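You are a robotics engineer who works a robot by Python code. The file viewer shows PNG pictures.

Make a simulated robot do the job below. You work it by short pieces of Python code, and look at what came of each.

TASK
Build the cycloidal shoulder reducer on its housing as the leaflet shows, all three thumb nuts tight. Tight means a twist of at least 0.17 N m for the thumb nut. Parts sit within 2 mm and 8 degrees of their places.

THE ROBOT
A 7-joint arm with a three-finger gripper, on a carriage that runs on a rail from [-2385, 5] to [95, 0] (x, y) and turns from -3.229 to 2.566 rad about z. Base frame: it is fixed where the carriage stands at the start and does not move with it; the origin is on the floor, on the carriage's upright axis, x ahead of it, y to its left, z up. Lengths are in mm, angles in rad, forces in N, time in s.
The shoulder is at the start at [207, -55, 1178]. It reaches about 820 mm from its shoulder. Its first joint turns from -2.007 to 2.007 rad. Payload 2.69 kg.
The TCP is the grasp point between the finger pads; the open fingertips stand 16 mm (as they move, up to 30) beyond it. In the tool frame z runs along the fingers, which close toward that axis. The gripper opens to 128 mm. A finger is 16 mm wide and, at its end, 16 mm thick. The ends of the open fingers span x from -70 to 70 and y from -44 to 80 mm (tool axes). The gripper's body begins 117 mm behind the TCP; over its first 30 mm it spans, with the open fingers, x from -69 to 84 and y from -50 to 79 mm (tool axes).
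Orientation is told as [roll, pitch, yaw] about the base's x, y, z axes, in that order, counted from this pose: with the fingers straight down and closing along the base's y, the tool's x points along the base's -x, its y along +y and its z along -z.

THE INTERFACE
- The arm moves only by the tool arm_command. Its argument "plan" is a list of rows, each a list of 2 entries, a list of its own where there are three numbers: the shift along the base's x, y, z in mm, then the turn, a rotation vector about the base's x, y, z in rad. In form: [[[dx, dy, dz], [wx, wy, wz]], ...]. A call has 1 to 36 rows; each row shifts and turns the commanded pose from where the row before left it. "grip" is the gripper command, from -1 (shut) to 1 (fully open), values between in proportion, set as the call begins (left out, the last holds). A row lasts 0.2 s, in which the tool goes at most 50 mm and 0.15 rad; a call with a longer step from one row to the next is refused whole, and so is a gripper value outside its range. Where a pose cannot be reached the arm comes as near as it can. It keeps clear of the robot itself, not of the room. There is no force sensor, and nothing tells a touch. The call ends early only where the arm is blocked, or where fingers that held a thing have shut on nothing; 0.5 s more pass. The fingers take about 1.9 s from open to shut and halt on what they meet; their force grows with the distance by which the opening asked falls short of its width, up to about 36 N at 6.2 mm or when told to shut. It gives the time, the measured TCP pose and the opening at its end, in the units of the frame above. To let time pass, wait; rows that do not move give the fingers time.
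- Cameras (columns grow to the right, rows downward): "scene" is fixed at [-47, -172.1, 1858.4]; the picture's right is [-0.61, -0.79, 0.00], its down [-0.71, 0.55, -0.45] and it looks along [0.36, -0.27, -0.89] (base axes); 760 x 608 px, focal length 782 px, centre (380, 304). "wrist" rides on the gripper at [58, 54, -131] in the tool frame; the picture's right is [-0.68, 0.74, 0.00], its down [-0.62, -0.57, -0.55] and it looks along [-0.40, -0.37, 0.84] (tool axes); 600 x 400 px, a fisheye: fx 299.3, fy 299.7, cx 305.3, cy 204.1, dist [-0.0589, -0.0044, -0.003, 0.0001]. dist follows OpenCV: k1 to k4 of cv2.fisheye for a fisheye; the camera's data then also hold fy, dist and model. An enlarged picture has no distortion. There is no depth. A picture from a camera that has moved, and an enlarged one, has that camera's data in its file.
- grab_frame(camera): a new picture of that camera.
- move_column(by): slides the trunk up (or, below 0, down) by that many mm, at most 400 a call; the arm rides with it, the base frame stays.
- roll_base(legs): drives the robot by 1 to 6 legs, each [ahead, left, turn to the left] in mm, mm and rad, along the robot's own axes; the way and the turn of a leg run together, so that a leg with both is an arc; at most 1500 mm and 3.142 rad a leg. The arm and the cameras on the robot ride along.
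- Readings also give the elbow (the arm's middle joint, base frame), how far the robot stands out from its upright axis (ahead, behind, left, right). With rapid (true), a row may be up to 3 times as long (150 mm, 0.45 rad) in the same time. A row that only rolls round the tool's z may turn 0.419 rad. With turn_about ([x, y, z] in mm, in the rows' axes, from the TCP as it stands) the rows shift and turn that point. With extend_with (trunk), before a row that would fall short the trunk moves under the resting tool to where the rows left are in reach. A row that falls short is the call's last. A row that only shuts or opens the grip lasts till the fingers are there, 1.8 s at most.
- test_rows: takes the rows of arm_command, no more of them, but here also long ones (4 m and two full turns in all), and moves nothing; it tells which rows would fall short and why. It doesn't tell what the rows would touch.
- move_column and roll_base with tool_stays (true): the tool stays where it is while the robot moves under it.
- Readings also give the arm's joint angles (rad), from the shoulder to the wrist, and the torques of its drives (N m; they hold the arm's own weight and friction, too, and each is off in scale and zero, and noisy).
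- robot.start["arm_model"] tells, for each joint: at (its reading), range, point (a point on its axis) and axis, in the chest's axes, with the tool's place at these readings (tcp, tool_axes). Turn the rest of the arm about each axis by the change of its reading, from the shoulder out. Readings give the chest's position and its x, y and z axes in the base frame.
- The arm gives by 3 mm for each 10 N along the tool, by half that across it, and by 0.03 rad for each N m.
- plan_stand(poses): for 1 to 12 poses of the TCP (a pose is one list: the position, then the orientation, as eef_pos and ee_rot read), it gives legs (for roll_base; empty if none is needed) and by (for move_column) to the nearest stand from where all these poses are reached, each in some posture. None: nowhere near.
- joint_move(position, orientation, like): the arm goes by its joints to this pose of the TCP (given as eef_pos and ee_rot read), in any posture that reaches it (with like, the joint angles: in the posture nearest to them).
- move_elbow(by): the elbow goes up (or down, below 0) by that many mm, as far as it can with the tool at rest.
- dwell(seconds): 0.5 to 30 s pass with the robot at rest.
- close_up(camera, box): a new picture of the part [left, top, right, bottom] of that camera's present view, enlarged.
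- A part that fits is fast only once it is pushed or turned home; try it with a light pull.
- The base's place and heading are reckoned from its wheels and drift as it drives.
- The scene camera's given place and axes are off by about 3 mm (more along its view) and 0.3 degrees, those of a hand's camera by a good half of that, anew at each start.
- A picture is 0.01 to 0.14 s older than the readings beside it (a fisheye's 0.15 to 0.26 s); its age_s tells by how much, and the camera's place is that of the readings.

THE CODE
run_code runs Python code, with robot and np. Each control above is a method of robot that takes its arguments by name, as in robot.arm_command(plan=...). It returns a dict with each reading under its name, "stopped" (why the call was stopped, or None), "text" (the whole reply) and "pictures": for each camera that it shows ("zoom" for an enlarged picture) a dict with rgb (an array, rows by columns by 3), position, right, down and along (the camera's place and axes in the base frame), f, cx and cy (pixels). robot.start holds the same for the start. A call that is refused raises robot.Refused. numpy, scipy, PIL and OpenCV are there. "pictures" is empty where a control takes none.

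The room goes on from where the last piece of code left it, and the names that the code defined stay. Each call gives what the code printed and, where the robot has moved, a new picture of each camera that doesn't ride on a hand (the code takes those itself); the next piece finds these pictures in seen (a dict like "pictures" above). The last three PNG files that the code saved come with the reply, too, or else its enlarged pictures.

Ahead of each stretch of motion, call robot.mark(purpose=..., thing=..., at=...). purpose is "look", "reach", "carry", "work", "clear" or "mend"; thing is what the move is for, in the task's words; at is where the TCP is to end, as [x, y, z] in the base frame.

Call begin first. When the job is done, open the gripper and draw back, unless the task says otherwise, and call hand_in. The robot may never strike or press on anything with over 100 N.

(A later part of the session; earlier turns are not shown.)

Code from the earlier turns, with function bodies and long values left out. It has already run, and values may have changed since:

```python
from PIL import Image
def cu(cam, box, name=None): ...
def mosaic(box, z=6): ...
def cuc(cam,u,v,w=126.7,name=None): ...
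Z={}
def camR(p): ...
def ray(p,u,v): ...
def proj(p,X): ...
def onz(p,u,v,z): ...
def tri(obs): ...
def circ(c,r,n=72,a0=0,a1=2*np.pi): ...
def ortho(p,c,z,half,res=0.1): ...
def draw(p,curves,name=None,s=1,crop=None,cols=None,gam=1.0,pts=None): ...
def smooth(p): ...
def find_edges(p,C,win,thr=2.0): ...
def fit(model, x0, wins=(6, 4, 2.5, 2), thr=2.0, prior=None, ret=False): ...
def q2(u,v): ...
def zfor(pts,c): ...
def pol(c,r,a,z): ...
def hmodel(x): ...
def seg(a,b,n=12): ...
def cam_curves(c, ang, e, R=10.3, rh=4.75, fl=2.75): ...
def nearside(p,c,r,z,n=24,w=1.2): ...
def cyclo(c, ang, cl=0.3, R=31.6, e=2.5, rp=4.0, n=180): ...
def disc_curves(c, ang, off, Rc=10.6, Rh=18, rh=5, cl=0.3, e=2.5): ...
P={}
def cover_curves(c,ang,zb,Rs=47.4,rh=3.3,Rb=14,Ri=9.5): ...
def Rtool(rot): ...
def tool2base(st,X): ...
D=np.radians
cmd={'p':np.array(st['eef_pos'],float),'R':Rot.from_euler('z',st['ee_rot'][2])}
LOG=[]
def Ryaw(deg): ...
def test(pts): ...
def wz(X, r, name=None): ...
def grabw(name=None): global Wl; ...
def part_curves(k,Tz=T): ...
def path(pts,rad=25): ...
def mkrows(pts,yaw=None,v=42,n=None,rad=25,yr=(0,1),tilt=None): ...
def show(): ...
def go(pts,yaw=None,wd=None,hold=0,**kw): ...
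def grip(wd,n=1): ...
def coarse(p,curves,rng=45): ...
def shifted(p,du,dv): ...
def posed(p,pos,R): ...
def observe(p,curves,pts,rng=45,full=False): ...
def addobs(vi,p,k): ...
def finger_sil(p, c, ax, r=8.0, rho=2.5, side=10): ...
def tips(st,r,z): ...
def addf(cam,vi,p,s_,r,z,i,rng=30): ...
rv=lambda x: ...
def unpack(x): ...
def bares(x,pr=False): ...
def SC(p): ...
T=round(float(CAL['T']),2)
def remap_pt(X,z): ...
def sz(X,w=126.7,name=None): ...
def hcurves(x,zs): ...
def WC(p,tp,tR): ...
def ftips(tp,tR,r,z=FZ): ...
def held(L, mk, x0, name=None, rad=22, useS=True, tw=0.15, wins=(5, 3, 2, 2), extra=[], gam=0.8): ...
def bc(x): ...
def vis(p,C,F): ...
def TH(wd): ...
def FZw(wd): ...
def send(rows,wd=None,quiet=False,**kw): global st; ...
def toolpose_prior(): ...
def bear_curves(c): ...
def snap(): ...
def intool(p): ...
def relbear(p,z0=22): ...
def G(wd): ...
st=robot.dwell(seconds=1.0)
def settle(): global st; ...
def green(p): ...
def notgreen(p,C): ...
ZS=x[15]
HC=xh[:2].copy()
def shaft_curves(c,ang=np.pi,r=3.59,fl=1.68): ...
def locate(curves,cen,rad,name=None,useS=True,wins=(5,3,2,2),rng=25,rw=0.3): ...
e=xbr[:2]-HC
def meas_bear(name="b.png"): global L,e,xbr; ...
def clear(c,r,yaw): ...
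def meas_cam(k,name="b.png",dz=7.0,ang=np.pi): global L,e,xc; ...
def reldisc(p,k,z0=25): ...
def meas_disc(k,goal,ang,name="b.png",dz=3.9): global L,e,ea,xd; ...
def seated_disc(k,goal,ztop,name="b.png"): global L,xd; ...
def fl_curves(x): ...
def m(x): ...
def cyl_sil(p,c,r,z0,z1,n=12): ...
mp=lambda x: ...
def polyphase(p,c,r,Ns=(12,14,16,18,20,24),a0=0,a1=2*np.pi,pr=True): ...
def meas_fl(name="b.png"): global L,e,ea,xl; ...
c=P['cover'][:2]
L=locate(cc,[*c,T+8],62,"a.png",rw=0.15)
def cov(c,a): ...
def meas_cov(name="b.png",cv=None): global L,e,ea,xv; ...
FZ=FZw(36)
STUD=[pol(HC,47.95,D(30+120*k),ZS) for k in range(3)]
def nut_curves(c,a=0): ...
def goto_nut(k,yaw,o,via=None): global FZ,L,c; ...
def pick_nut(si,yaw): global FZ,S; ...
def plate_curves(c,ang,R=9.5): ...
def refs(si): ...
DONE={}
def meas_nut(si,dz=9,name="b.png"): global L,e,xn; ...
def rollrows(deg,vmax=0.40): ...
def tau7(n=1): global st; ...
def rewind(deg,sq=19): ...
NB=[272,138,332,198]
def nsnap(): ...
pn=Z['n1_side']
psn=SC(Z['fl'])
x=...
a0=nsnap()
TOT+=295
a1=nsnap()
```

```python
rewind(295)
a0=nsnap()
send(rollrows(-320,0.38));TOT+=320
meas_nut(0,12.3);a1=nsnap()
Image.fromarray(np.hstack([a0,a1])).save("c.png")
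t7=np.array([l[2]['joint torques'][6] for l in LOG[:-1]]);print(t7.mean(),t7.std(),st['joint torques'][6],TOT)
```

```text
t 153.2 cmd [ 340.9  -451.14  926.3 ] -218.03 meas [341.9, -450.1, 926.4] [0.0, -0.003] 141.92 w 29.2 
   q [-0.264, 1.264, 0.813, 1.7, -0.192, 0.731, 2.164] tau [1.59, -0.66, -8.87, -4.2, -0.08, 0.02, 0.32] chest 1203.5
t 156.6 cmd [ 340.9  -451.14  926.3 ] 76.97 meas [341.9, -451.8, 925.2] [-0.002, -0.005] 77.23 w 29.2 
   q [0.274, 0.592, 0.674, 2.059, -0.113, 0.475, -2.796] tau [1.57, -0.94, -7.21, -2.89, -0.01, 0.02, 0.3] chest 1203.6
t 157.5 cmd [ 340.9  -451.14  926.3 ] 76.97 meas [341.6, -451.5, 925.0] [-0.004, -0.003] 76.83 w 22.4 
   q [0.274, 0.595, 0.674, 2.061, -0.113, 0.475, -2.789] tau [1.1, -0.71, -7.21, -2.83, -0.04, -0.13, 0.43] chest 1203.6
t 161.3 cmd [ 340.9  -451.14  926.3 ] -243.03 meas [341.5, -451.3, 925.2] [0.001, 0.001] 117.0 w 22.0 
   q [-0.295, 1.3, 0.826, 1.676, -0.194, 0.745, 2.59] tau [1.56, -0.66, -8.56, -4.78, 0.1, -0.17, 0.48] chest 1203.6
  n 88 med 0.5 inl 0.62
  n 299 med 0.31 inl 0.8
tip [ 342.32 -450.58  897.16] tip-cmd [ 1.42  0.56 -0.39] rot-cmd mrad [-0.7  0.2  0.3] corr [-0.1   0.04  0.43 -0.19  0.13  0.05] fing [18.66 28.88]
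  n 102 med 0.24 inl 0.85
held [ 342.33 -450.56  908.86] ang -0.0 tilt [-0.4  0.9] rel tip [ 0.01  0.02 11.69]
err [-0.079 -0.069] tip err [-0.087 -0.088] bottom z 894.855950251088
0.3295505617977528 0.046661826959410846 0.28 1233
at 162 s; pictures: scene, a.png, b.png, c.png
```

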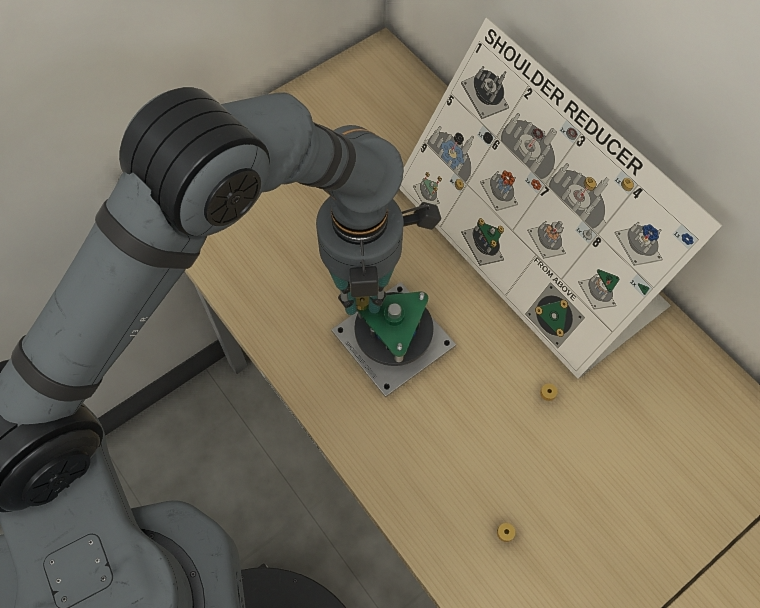

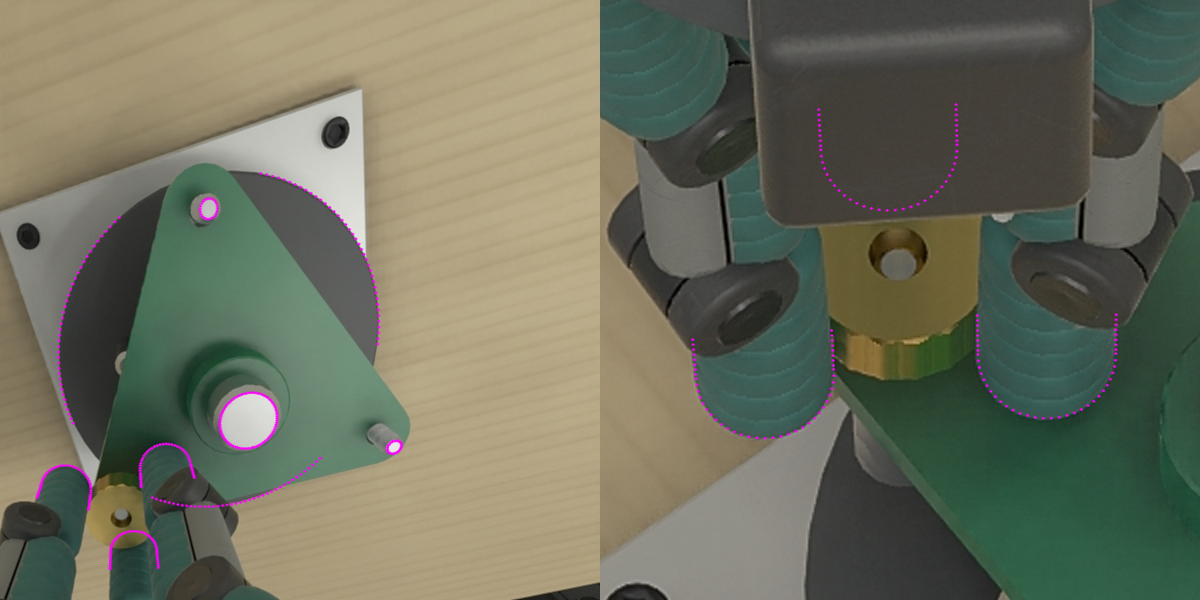

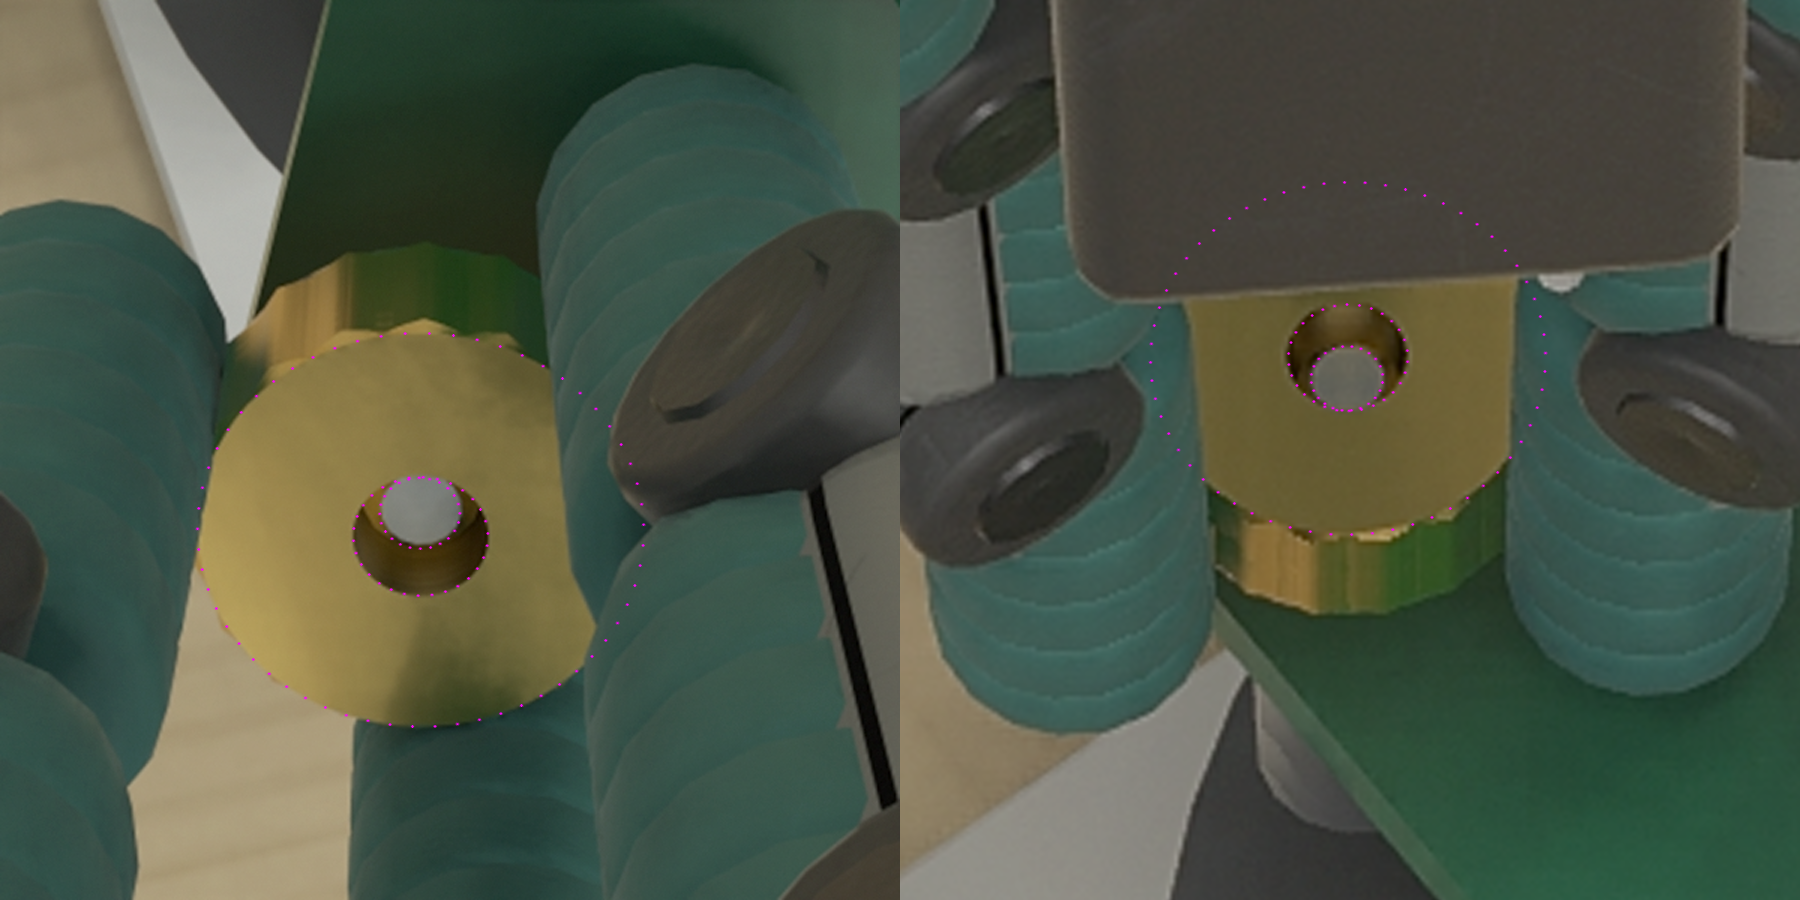

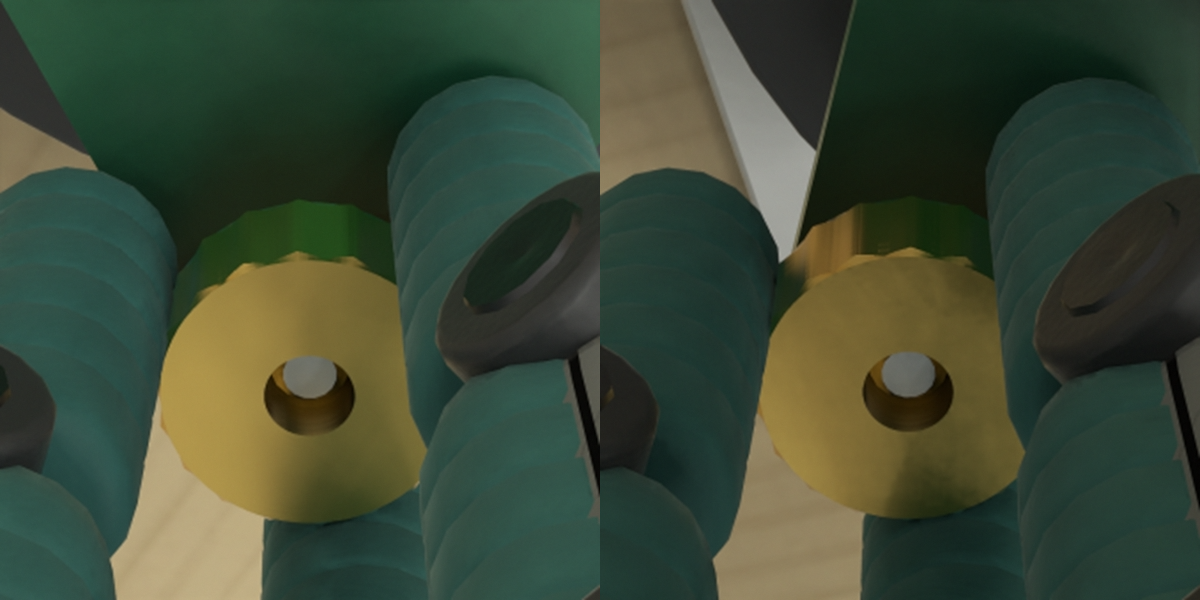

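```python
def torq(n=3):
    global st
    v=[st['joint torques'][6]]
    for i in range(n):
        st=robot.dwell(seconds=0.5);v.append(st['joint torques'][6])
    v=np.array(v)-0.33;print('   wrist torque',v.round(2),'mean',v.mean().round(3),'yaw lag',round((np.degrees(st['ee_rot'][2])-cmd['yaw']+180)%360-180,2));return v
torq(2)
rewind(90,17.3)
torq(1);a0=nsnap()
send([[[0,0,0],[0,0,-0.06]]]*3);torq(3);a1=nsnap()
Image.fromarray(np.hstack([a0,a1])).save("c.png")
```

```text
wrist torque [-0.05  0.12 -0.01] mean 0.02 yaw lag 0.03
t 163.3 cmd [ 340.9  -451.14  926.3 ] -243.03 meas [341.2, -451.2, 927.3] [0.001, 0.001] 117.06 w 28.9 
   q [-0.293, 1.3, 0.824, 1.676, -0.195, 0.749, 2.59] tau [1.55, -0.91, -8.91, -4.53, -0.07, 0.02, 0.36] chest 1203.6
t 165.0 cmd [ 340.9  -451.14  926.3 ] -153.03 meas [340.6, -450.7, 925.0] [0.002, -0.007] -152.75 w 28.9 
   q [-0.195, 1.187, 0.785, 1.773, -0.182, 0.67, 1.058] tau [0.93, -0.56, -8.47, -4.53, 0.05, -0.01, 0.39] chest 1202.4
t 166.3 cmd [ 340.9  -451.14  926.3 ] -153.03 meas [342.2, -449.4, 926.0] [0.005, -0.007] -153.32 w 22.0 
   q [-0.197, 1.189, 0.785, 1.773, -0.18, 0.668, 1.066] tau [1.51, -0.74, -9.24, -4.92, 0.09, -0.02, 0.23] chest 1202.4
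   wrist torque [-0.1   0.12] mean 0.01 yaw lag -0.18
t 167.8 cmd [ 340.9  -451.14  926.3 ] -163.34 meas [342.3, -449.6, 926.1] [-0.002, -0.008] -162.83 w 22.9 
   q [-0.208, 1.197, 0.792, 1.758, -0.188, 0.688, 1.232] tau [1.86, -0.42, -10.39, -6.41, 0.68, -0.03, 0.74] chest 1202.4
   wrist torque [0.41 0.32 0.2  0.2 ] mean 0.282 yaw lag 0.16
at 169 s; pictures: scene, c.png
```

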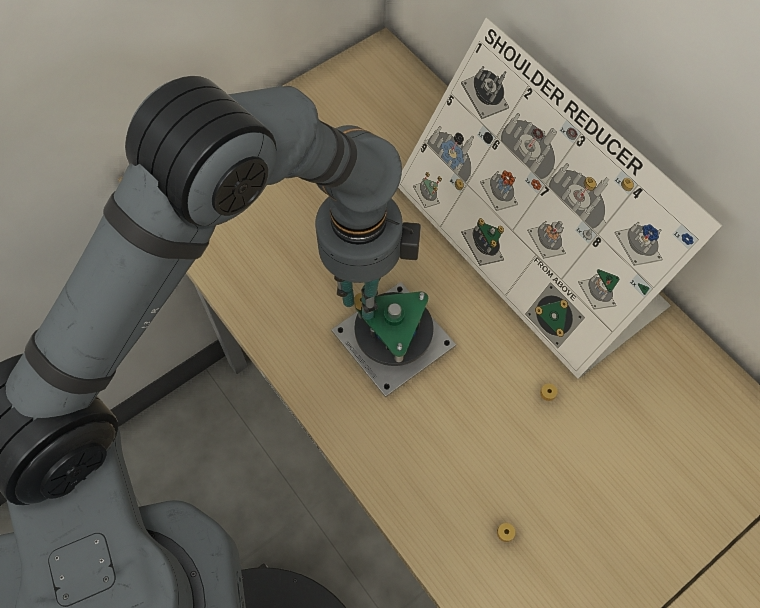

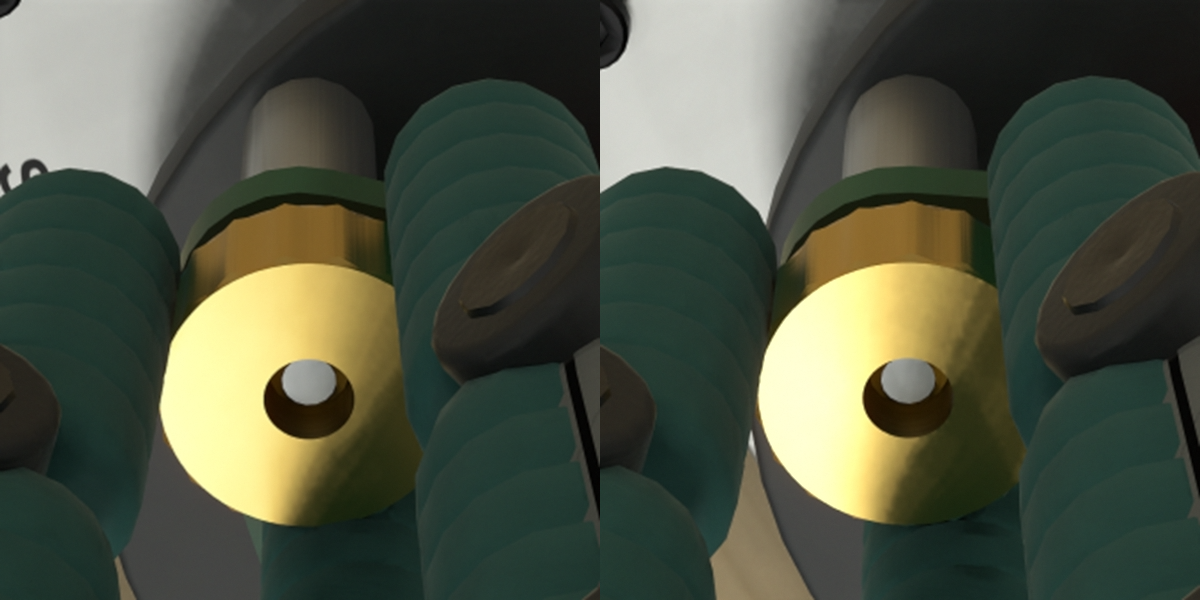

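```python
DONE[0]=xn[:3].copy()
robot.mark(purpose="clear",thing="thumb nut",at=[float(cmd['p'][0]),float(cmd['p'][1]),960.0])
grip(30,1)
def goto_nut(k,yaw,o):
    global L,FZ,c
    c=P[k][:2];FZ=FZw(30)
    robot.mark(purpose="reach",thing="thumb nut",at=[float(c[0]),float(c[1]),854.0])
    o=np.array(o);mid=0.45*cmd['p'][:2]+0.55*c
    go([[*cmd['p'][:2],964],[*mid,964],[*(c-o),915],[*(c-o),868]],yaw=yaw,rad=20,v=38,yr=(0.02,0.97));settle()
    L=locate(nut_curves([*c,T+14]),[*c,T+12],40,"a.png",rw=0.15)
    print(L['tip'][:2]-c)
goto_nut('n3',5,[1.0,-1.2])
pv=WC(wz(STUD[0]-[0,0,8],22),L['tp'],L['tR']);pv2=WC(wz([*HC,890],60),L['tp'],L['tR'])
Image.fromarray(np.hstack([draw(pv,[],gam=.7),draw(pv2,[],gam=.7)])).save("b.png");Image.fromarray(Wl['rgb']).save("c.png")
```

```text
t 170.5 cmd [ 340.9  -451.14  926.3 ] -163.34 meas [340.6, -450.8, 924.9] [-0.001, -0.007] -163.18 w 29.7 
   q [-0.206, 1.197, 0.792, 1.756, -0.19, 0.689, 1.236] tau [0.93, -0.52, -8.46, -4.78, 0.06, -0.13, 0.42] chest 1202.4
t 175.6 cmd [  99.9  -592.64  868.  ] 5.0 meas [100.9, -591.7, 868.2] [0.0, -0.006] 4.76 w 29.7 
   q [0.723, 0.637, 1.051, 1.457, -0.185, 0.738, -2.093] tau [0.84, -0.28, -9.88, -3.82, 0.02, -0.13, 0.38] chest 1202.4
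  n 128 med 0.48 inl 0.68
  n 213 med 0.25 inl 0.84
tip [ 101.36 -591.92  836.94] tip-cmd [ 1.46  0.73 -1.71] rot-cmd mrad [-0.6 -4.5 -5. ] corr [ 0.82  0.35 -1.81 -0.01 -0.   -0.  ] fing [22.72 29.28]
[0.46  1.928]
at 176 s; pictures: scene, a.png, b.png, c.png
```

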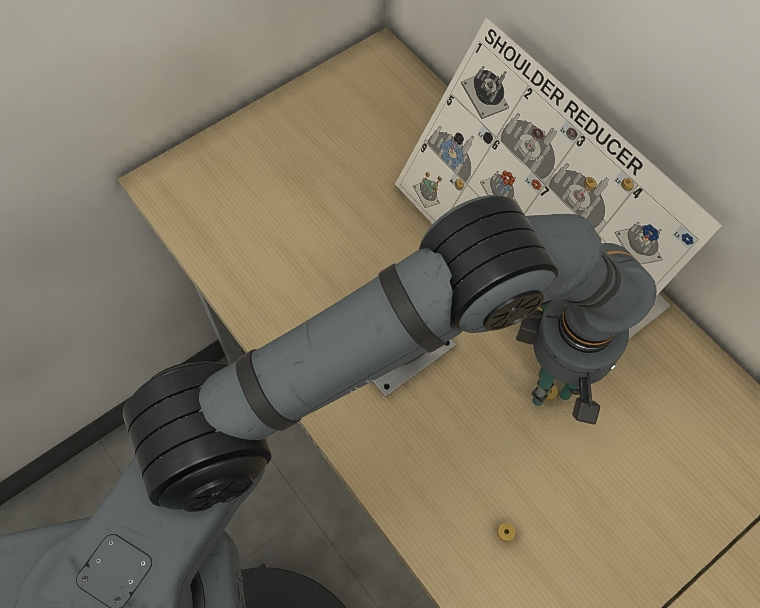

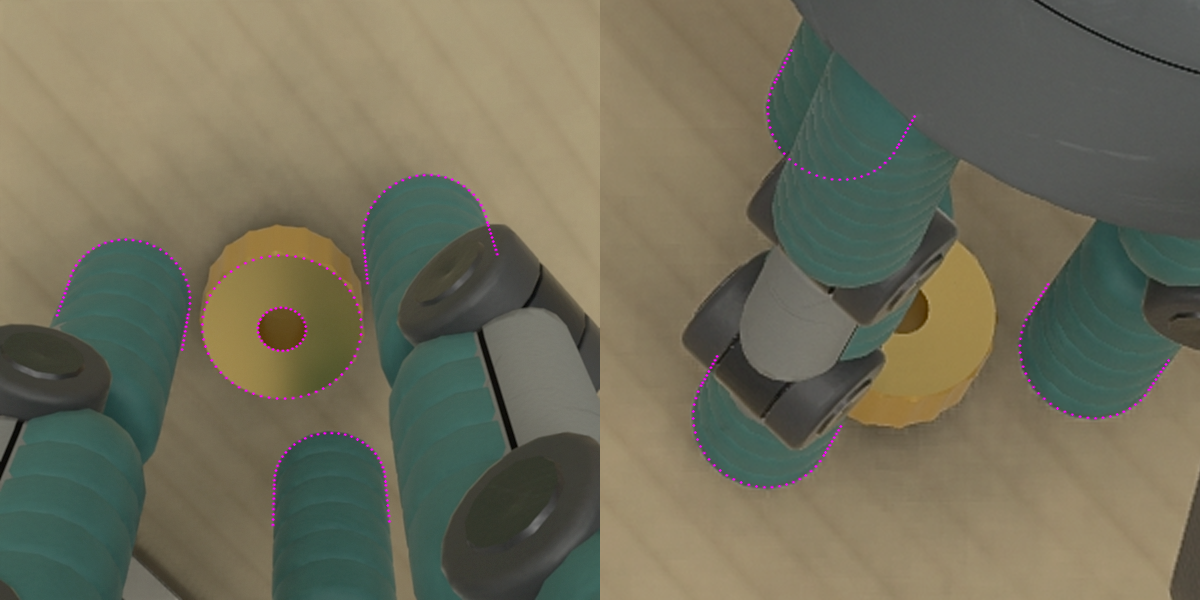

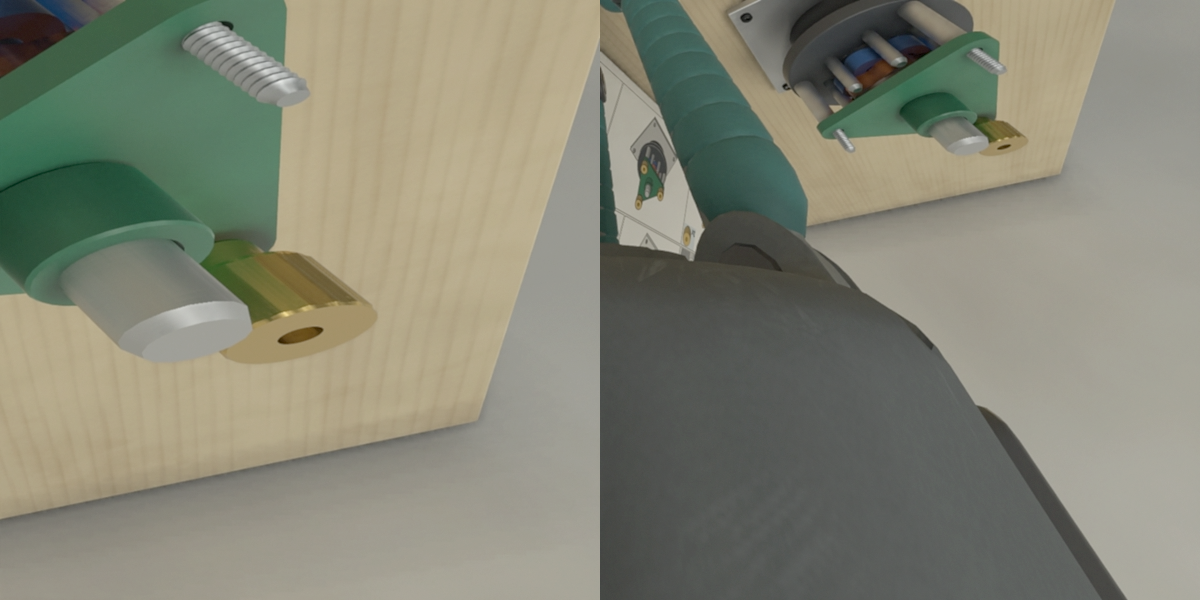

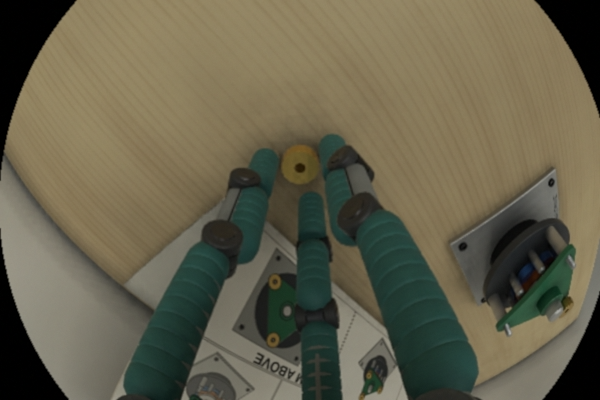

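```python
uv=proj(Wl,STUD[0]-[0,0,9])[0];z_=cu("wrist",[float(uv[0]-9),float(uv[1]-9),float(uv[0]+9),float(uv[1]+9)]);draw(z_,[],"c.png",gam=.7)
def pick_nut(si,yaw):
    global FZ,S
    d=c-L['tip'][:2]
    go([cmd['p']+[d[0],d[1],-3],cmd['p']+[d[0],d[1],T+4.4-L['tip'][2]]],v=6,rad=2)
    grip(19,2);FZ=28.75
    assert 20.5<st['grip_width']<24
    S=STUD[si]
    robot.mark(purpose="carry",thing="thumb nut",at=[float(S[0]),float(S[1]),930.0])
    OFF=np.array([1.3,0.6,0.5]);tgt=np.array([*S[:2],ZS+2.5+4.5+FZ])-OFF
    mid=0.55*cmd['p'][:2]+0.45*S[:2]
    go([[*cmd['p'][:2],895],[*mid,962],[*tgt[:2],962],tgt],yaw=yaw,rad=22,v=32,yr=(0.05,0.92))
pick_nut(2,66)
meas_nut(2,10.3)
```

```text
t 177.3 cmd [  99.44 -594.57  854.82] 5.0 meas [99.9, -594.2, 853.9] [0.0, -0.008] 4.76 w 29.7 
   q [0.728, 0.628, 1.093, 1.431, -0.18, 0.721, -2.084] tau [1.28, -0.6, -9.54, -4.62, -0.01, -0.08, 0.35] chest 1202.4
t 178.2 cmd [  99.44 -594.57  854.82] 5.0 meas [99.9, -594.2, 853.7] [0.0, -0.006] 4.76 w 22.0 
   q [0.728, 0.628, 1.093, 1.431, -0.18, 0.719, -2.082] tau [1.11, -0.69, -9.57, -4.18, -0.07, 0.04, 0.35] chest 1202.4
t 181.2 cmd [ 299.59 -523.02  941.5 ] 66.0 meas [300.7, -524.2, 942.1] [-0.002, -0.002] 65.32 w 22.0 
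   q [0.442, 0.52, 0.733, 1.803, -0.176, 0.707, -2.747] tau [1.54, -1.01, -8.08, -4.58, -0.2, 0.09, 0.31] chest 1204.2
  n 101 med 0.6 inl 0.57
  n 250 med 0.25 inl 0.77
tip [ 300.9  -523.59  913.42] tip-cmd [ 1.31 -0.57  0.67] rot-cmd mrad [  2.4  -2.9 -10.1] corr [ 0.29  0.74 -0.7   1.41  0.08  0.17] fing [18.64 28.85]
  n 91 med 0.22 inl 0.91
held [ 300.85 -523.61  923.08] ang -0.0 tilt [ 0.2 -5.9] rel tip [-0.04 -0.02  9.66]
err [-0.033 -1.193] tip err [ 0.011 -1.175] bottom z 909.0793131541706
at 182 s; pictures: scene, c.png, a.png, b.png
```

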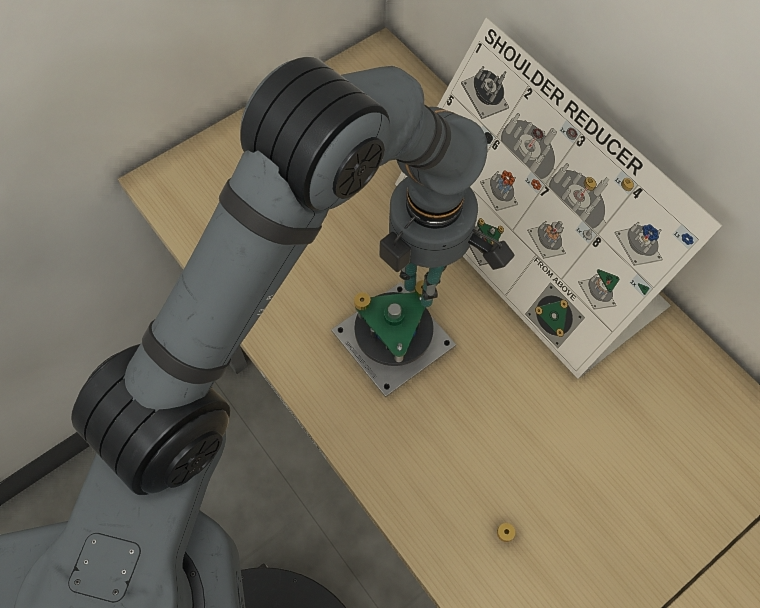

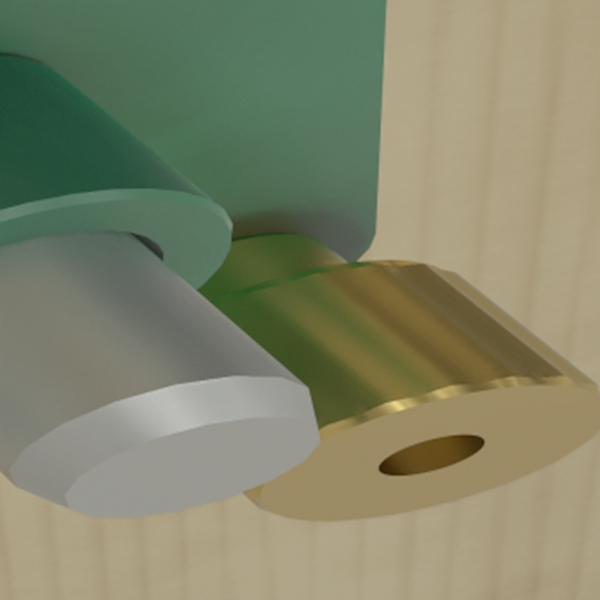

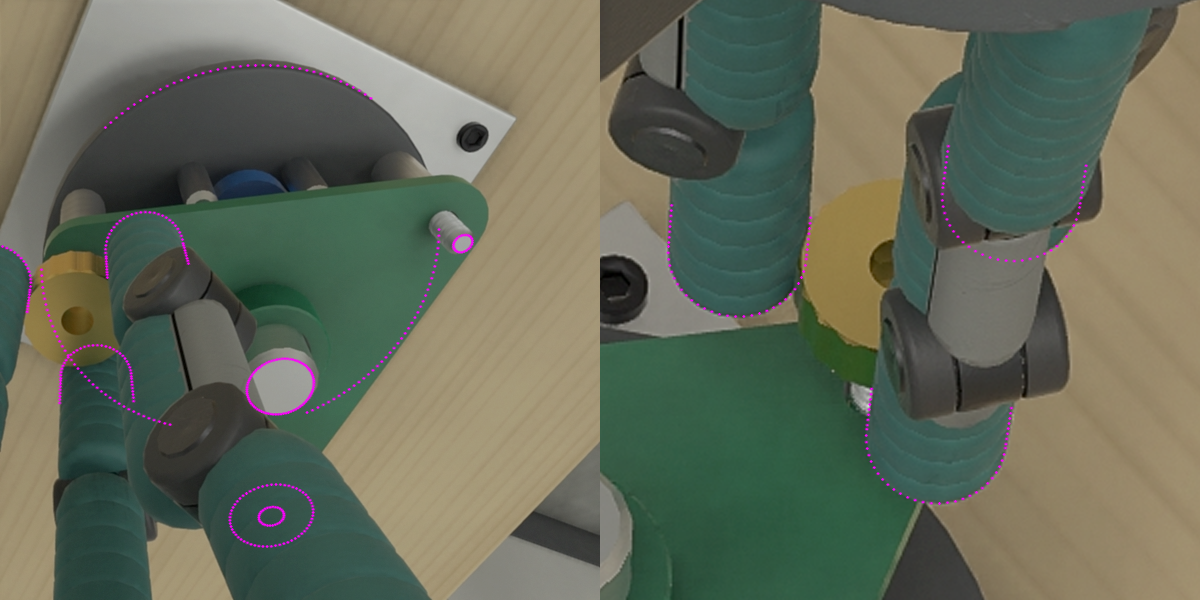

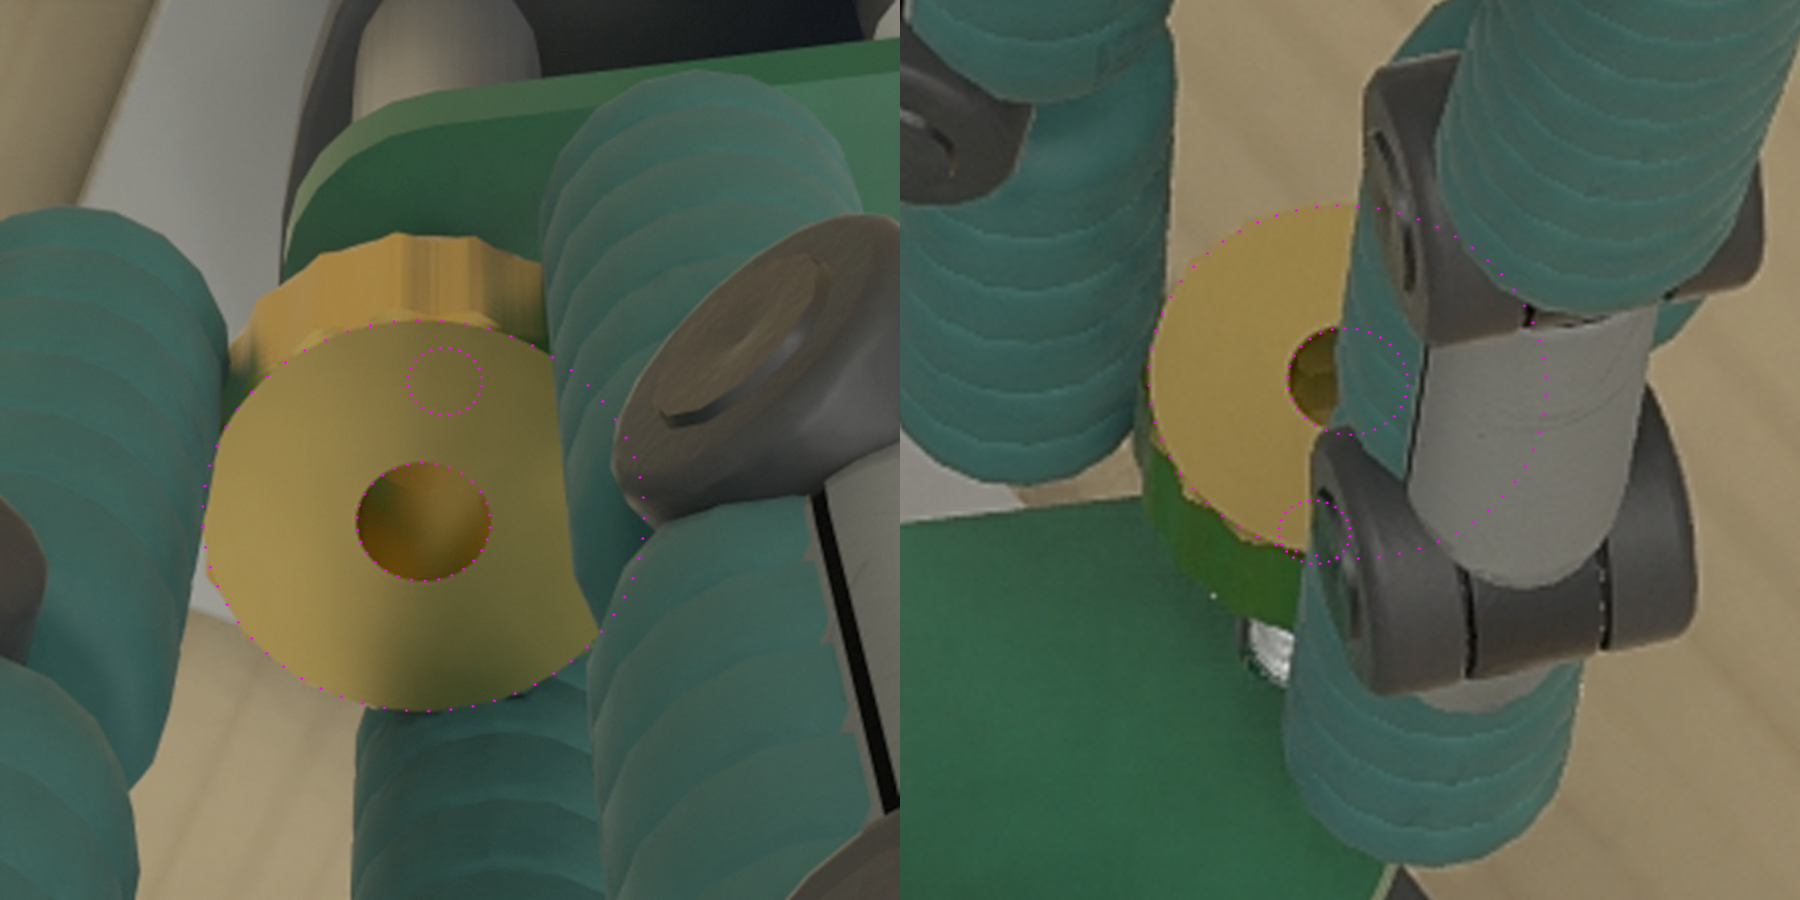

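```python
def slip_on(si):
    z0=xn[2];dz=xn[2]-L['tip'][2]
    send([[[float(-0.85*e[0]),float(-0.85*e[1]),-0.3],[0,0,0]]]+[[[0,0,z],[0,0,0]] for z in (-0.8,-1.5,float(-(z0-917.5-2.6)/2),float(-(z0-917.5-2.6)/2))])
    meas_nut(si,dz)
    if xn[2]>919 or np.linalg.norm(e)>0.7: print('not on');return False
    go([cmd['p']+[-0.7*e[0],-0.7*e[1],910.4-xn[2]]],v=3)
    meas_nut(si,dz);return True
slip_on(2)
```

```text
t 183.0 cmd [ 299.61 -522.    935.92] 66.0 meas [299.9, -522.7, 935.8] [-0.002, -0.002] 65.32 w 22.0 
   q [0.44, 0.524, 0.745, 1.812, -0.168, 0.681, -2.742] tau [1.07, -0.74, -8.05, -3.91, -0.17, 0.13, 0.38] chest 1204.2
  n 98 med 0.59 inl 0.56
  n 231 med 0.26 inl 0.79
tip [ 300.71 -521.71  906.95] tip-cmd [ 1.1   0.3  -0.22] rot-cmd mrad [ 1.4 -3.  -9.2] corr [0.64 1.15 0.37 0.08 0.04 1.35] fing [18.67 28.83]
  n 86 med 0.2 inl 0.93
held [ 300.62 -521.73  916.68] ang 0.0 tilt [ 0.3 -1.3] rel tip [-0.08 -0.02  9.73]
err [-0.261  0.689] tip err [-0.176  0.709] bottom z 902.6793037059347
not on
at 184 s; pictures: scene, a.png, b.png
```

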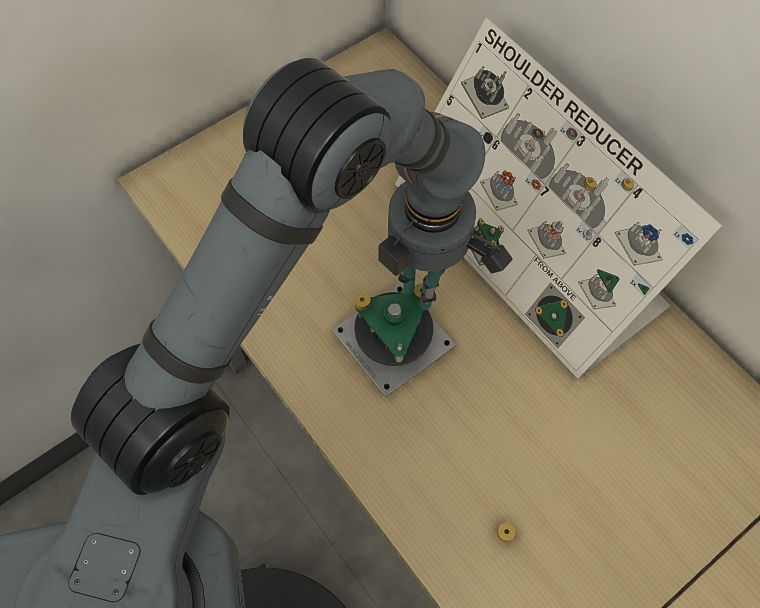

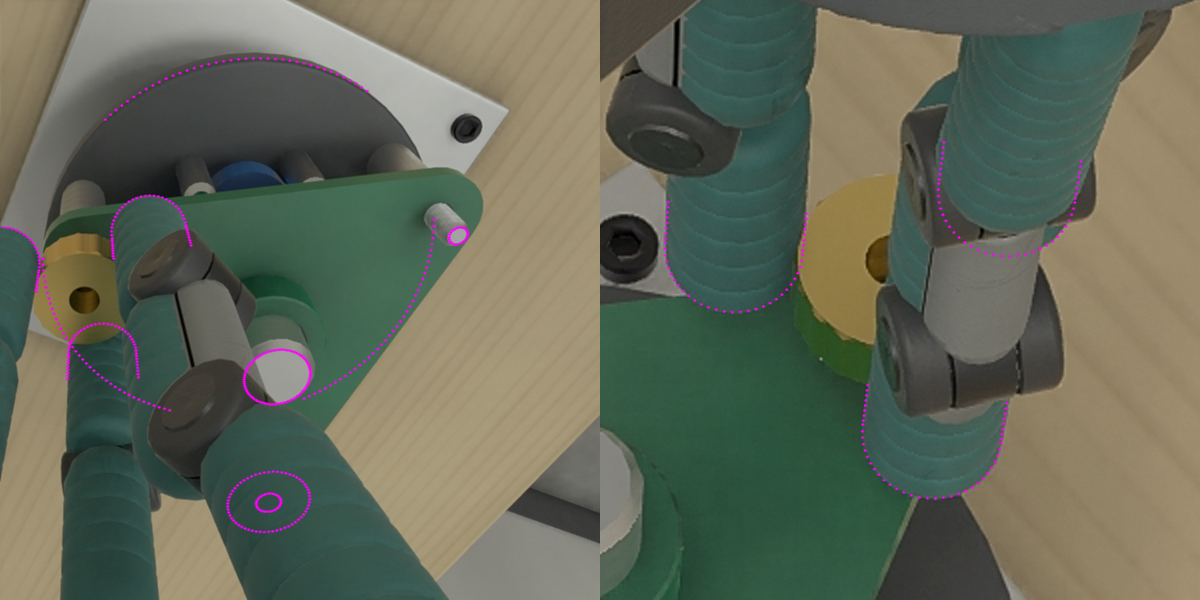

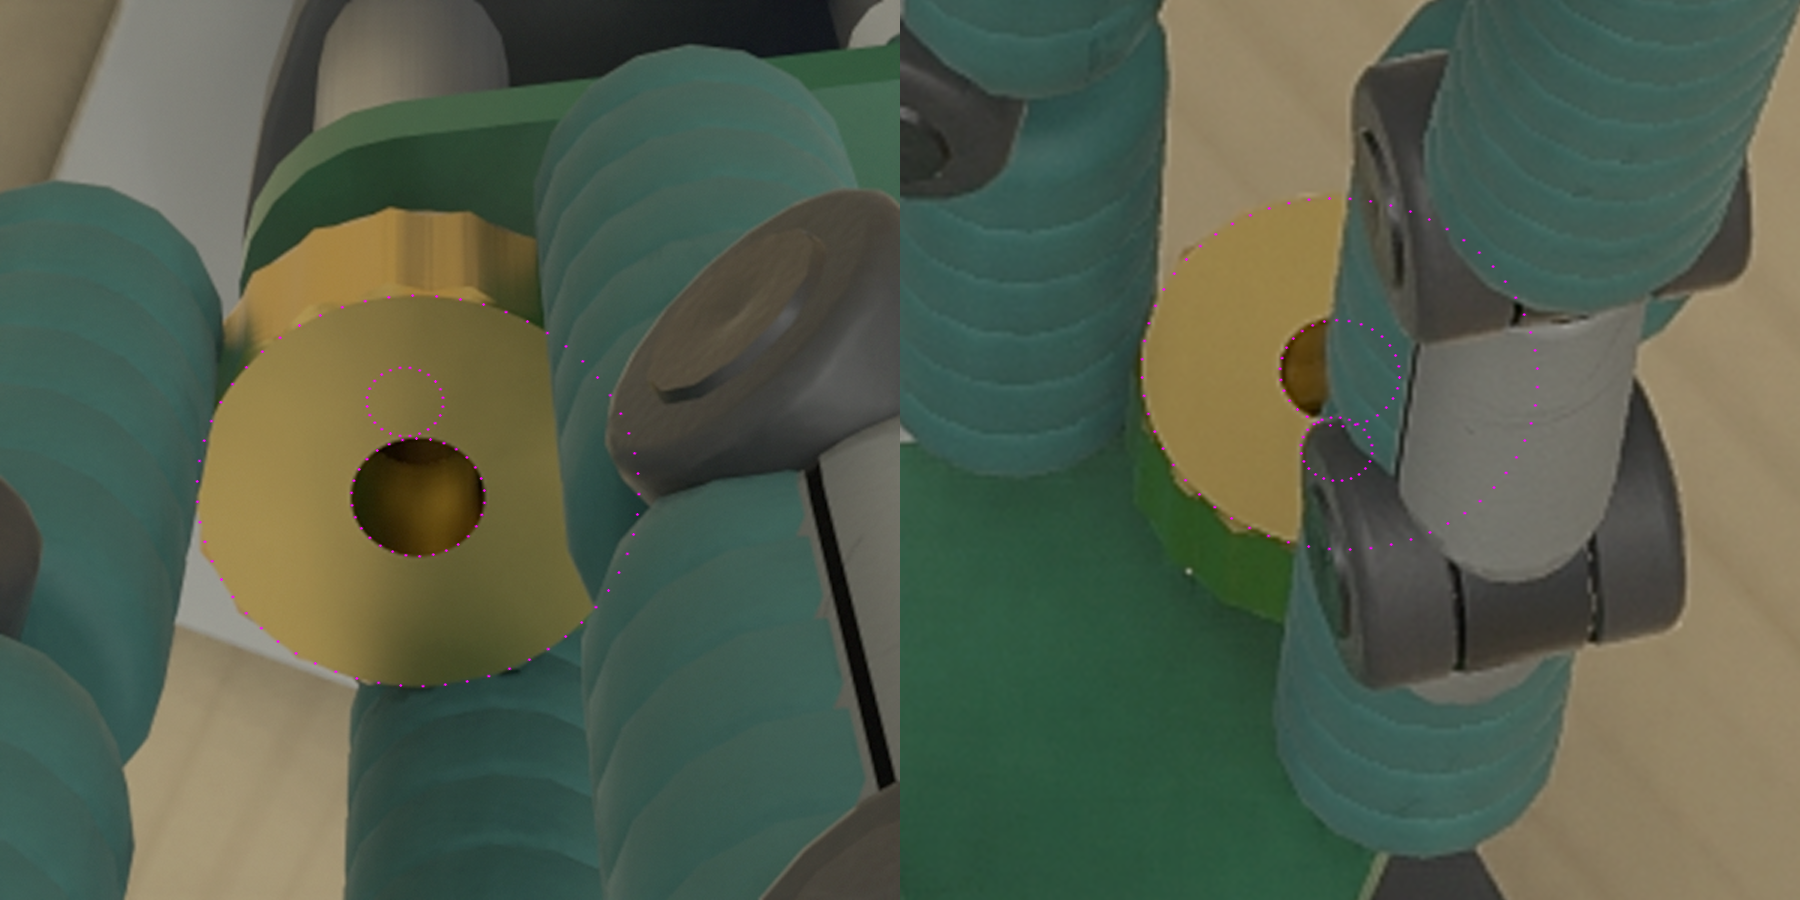

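```python
go([cmd['p']+[-0.8*e[0],-0.8*e[1],-1],cmd['p']+[-0.8*e[0],-0.8*e[1],910.0-xn[2]]],v=3,rad=0.5)
meas_nut(2,9.7,name="c.png")
assert xn[2]<913.3
robot.mark(purpose="work",thing="thumb nut",at=list(map(float,cmd['p'])))
print(robot.test_rows(plan=rollrows(-322))['text'])
send(rollrows(-322,0.38));TOT=322
meas_nut(2,10)
```

```text
t 184.5 cmd [ 299.82 -522.56  929.24] 66.0 meas [300.0, -521.4, 931.9] [-0.002, -0.002] 65.43 w 22.0 
   q [0.44, 0.524, 0.761, 1.808, -0.166, 0.668, -2.737] tau [1.34, -0.61, -6.62, -3.08, -0.07, -0.29, 0.36] chest 1204.3
  n 95 med 0.51 inl 0.63
  n 221 med 0.28 inl 0.77
tip [ 300.79 -522.34  902.49] tip-cmd [0.96 0.21 2.  ] rot-cmd mrad [ 0.4 -2.9 -9.3] corr [ 0.32 -0.72 -0.22  0.13  0.01  1.49] fing [18.63 28.84]
  n 91 med 0.21 inl 0.89
held [ 300.75 -522.36  912.01] ang -0.0 tilt [0.  0.6] rel tip [-0.03 -0.02  9.52]
err [-0.134  0.06 ] tip err [-0.1    0.077] bottom z 898.010367542502
every row is in reach
t 188.8 cmd [ 299.82 -522.56  929.24] -256.0 meas [299.9, -523.3, 930.7] [0.0, 0.0] 103.53 w 22.0 
   q [-0.124, 1.22, 0.939, 1.388, -0.253, 0.955, 2.674] tau [0.87, -0.26, -8.72, -3.84, -0.23, 0.19, 0.43] chest 1204.6
  n 94 med 0.66 inl 0.59
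  n 187 med 0.24 inl 0.88
tip [ 300.67 -522.26  901.85] tip-cmd [0.85 0.29 1.36] rot-cmd mrad [  0.6  -1.3 -10.4] corr [-0.17  0.96  0.25  0.08  0.04 -1.12] fing [18.61 28.83]
  n 104 med 0.24 inl 0.86
held [ 300.61 -522.3   911.51] ang -0.0 tilt [-0.4 -0. ] rel tip [-0.06 -0.04  9.67]
err [-0.273  0.121] tip err [-0.217  0.157] bottom z 897.5147976750158
at 189 s; pictures: scene, c.png, a.png, b.png
```

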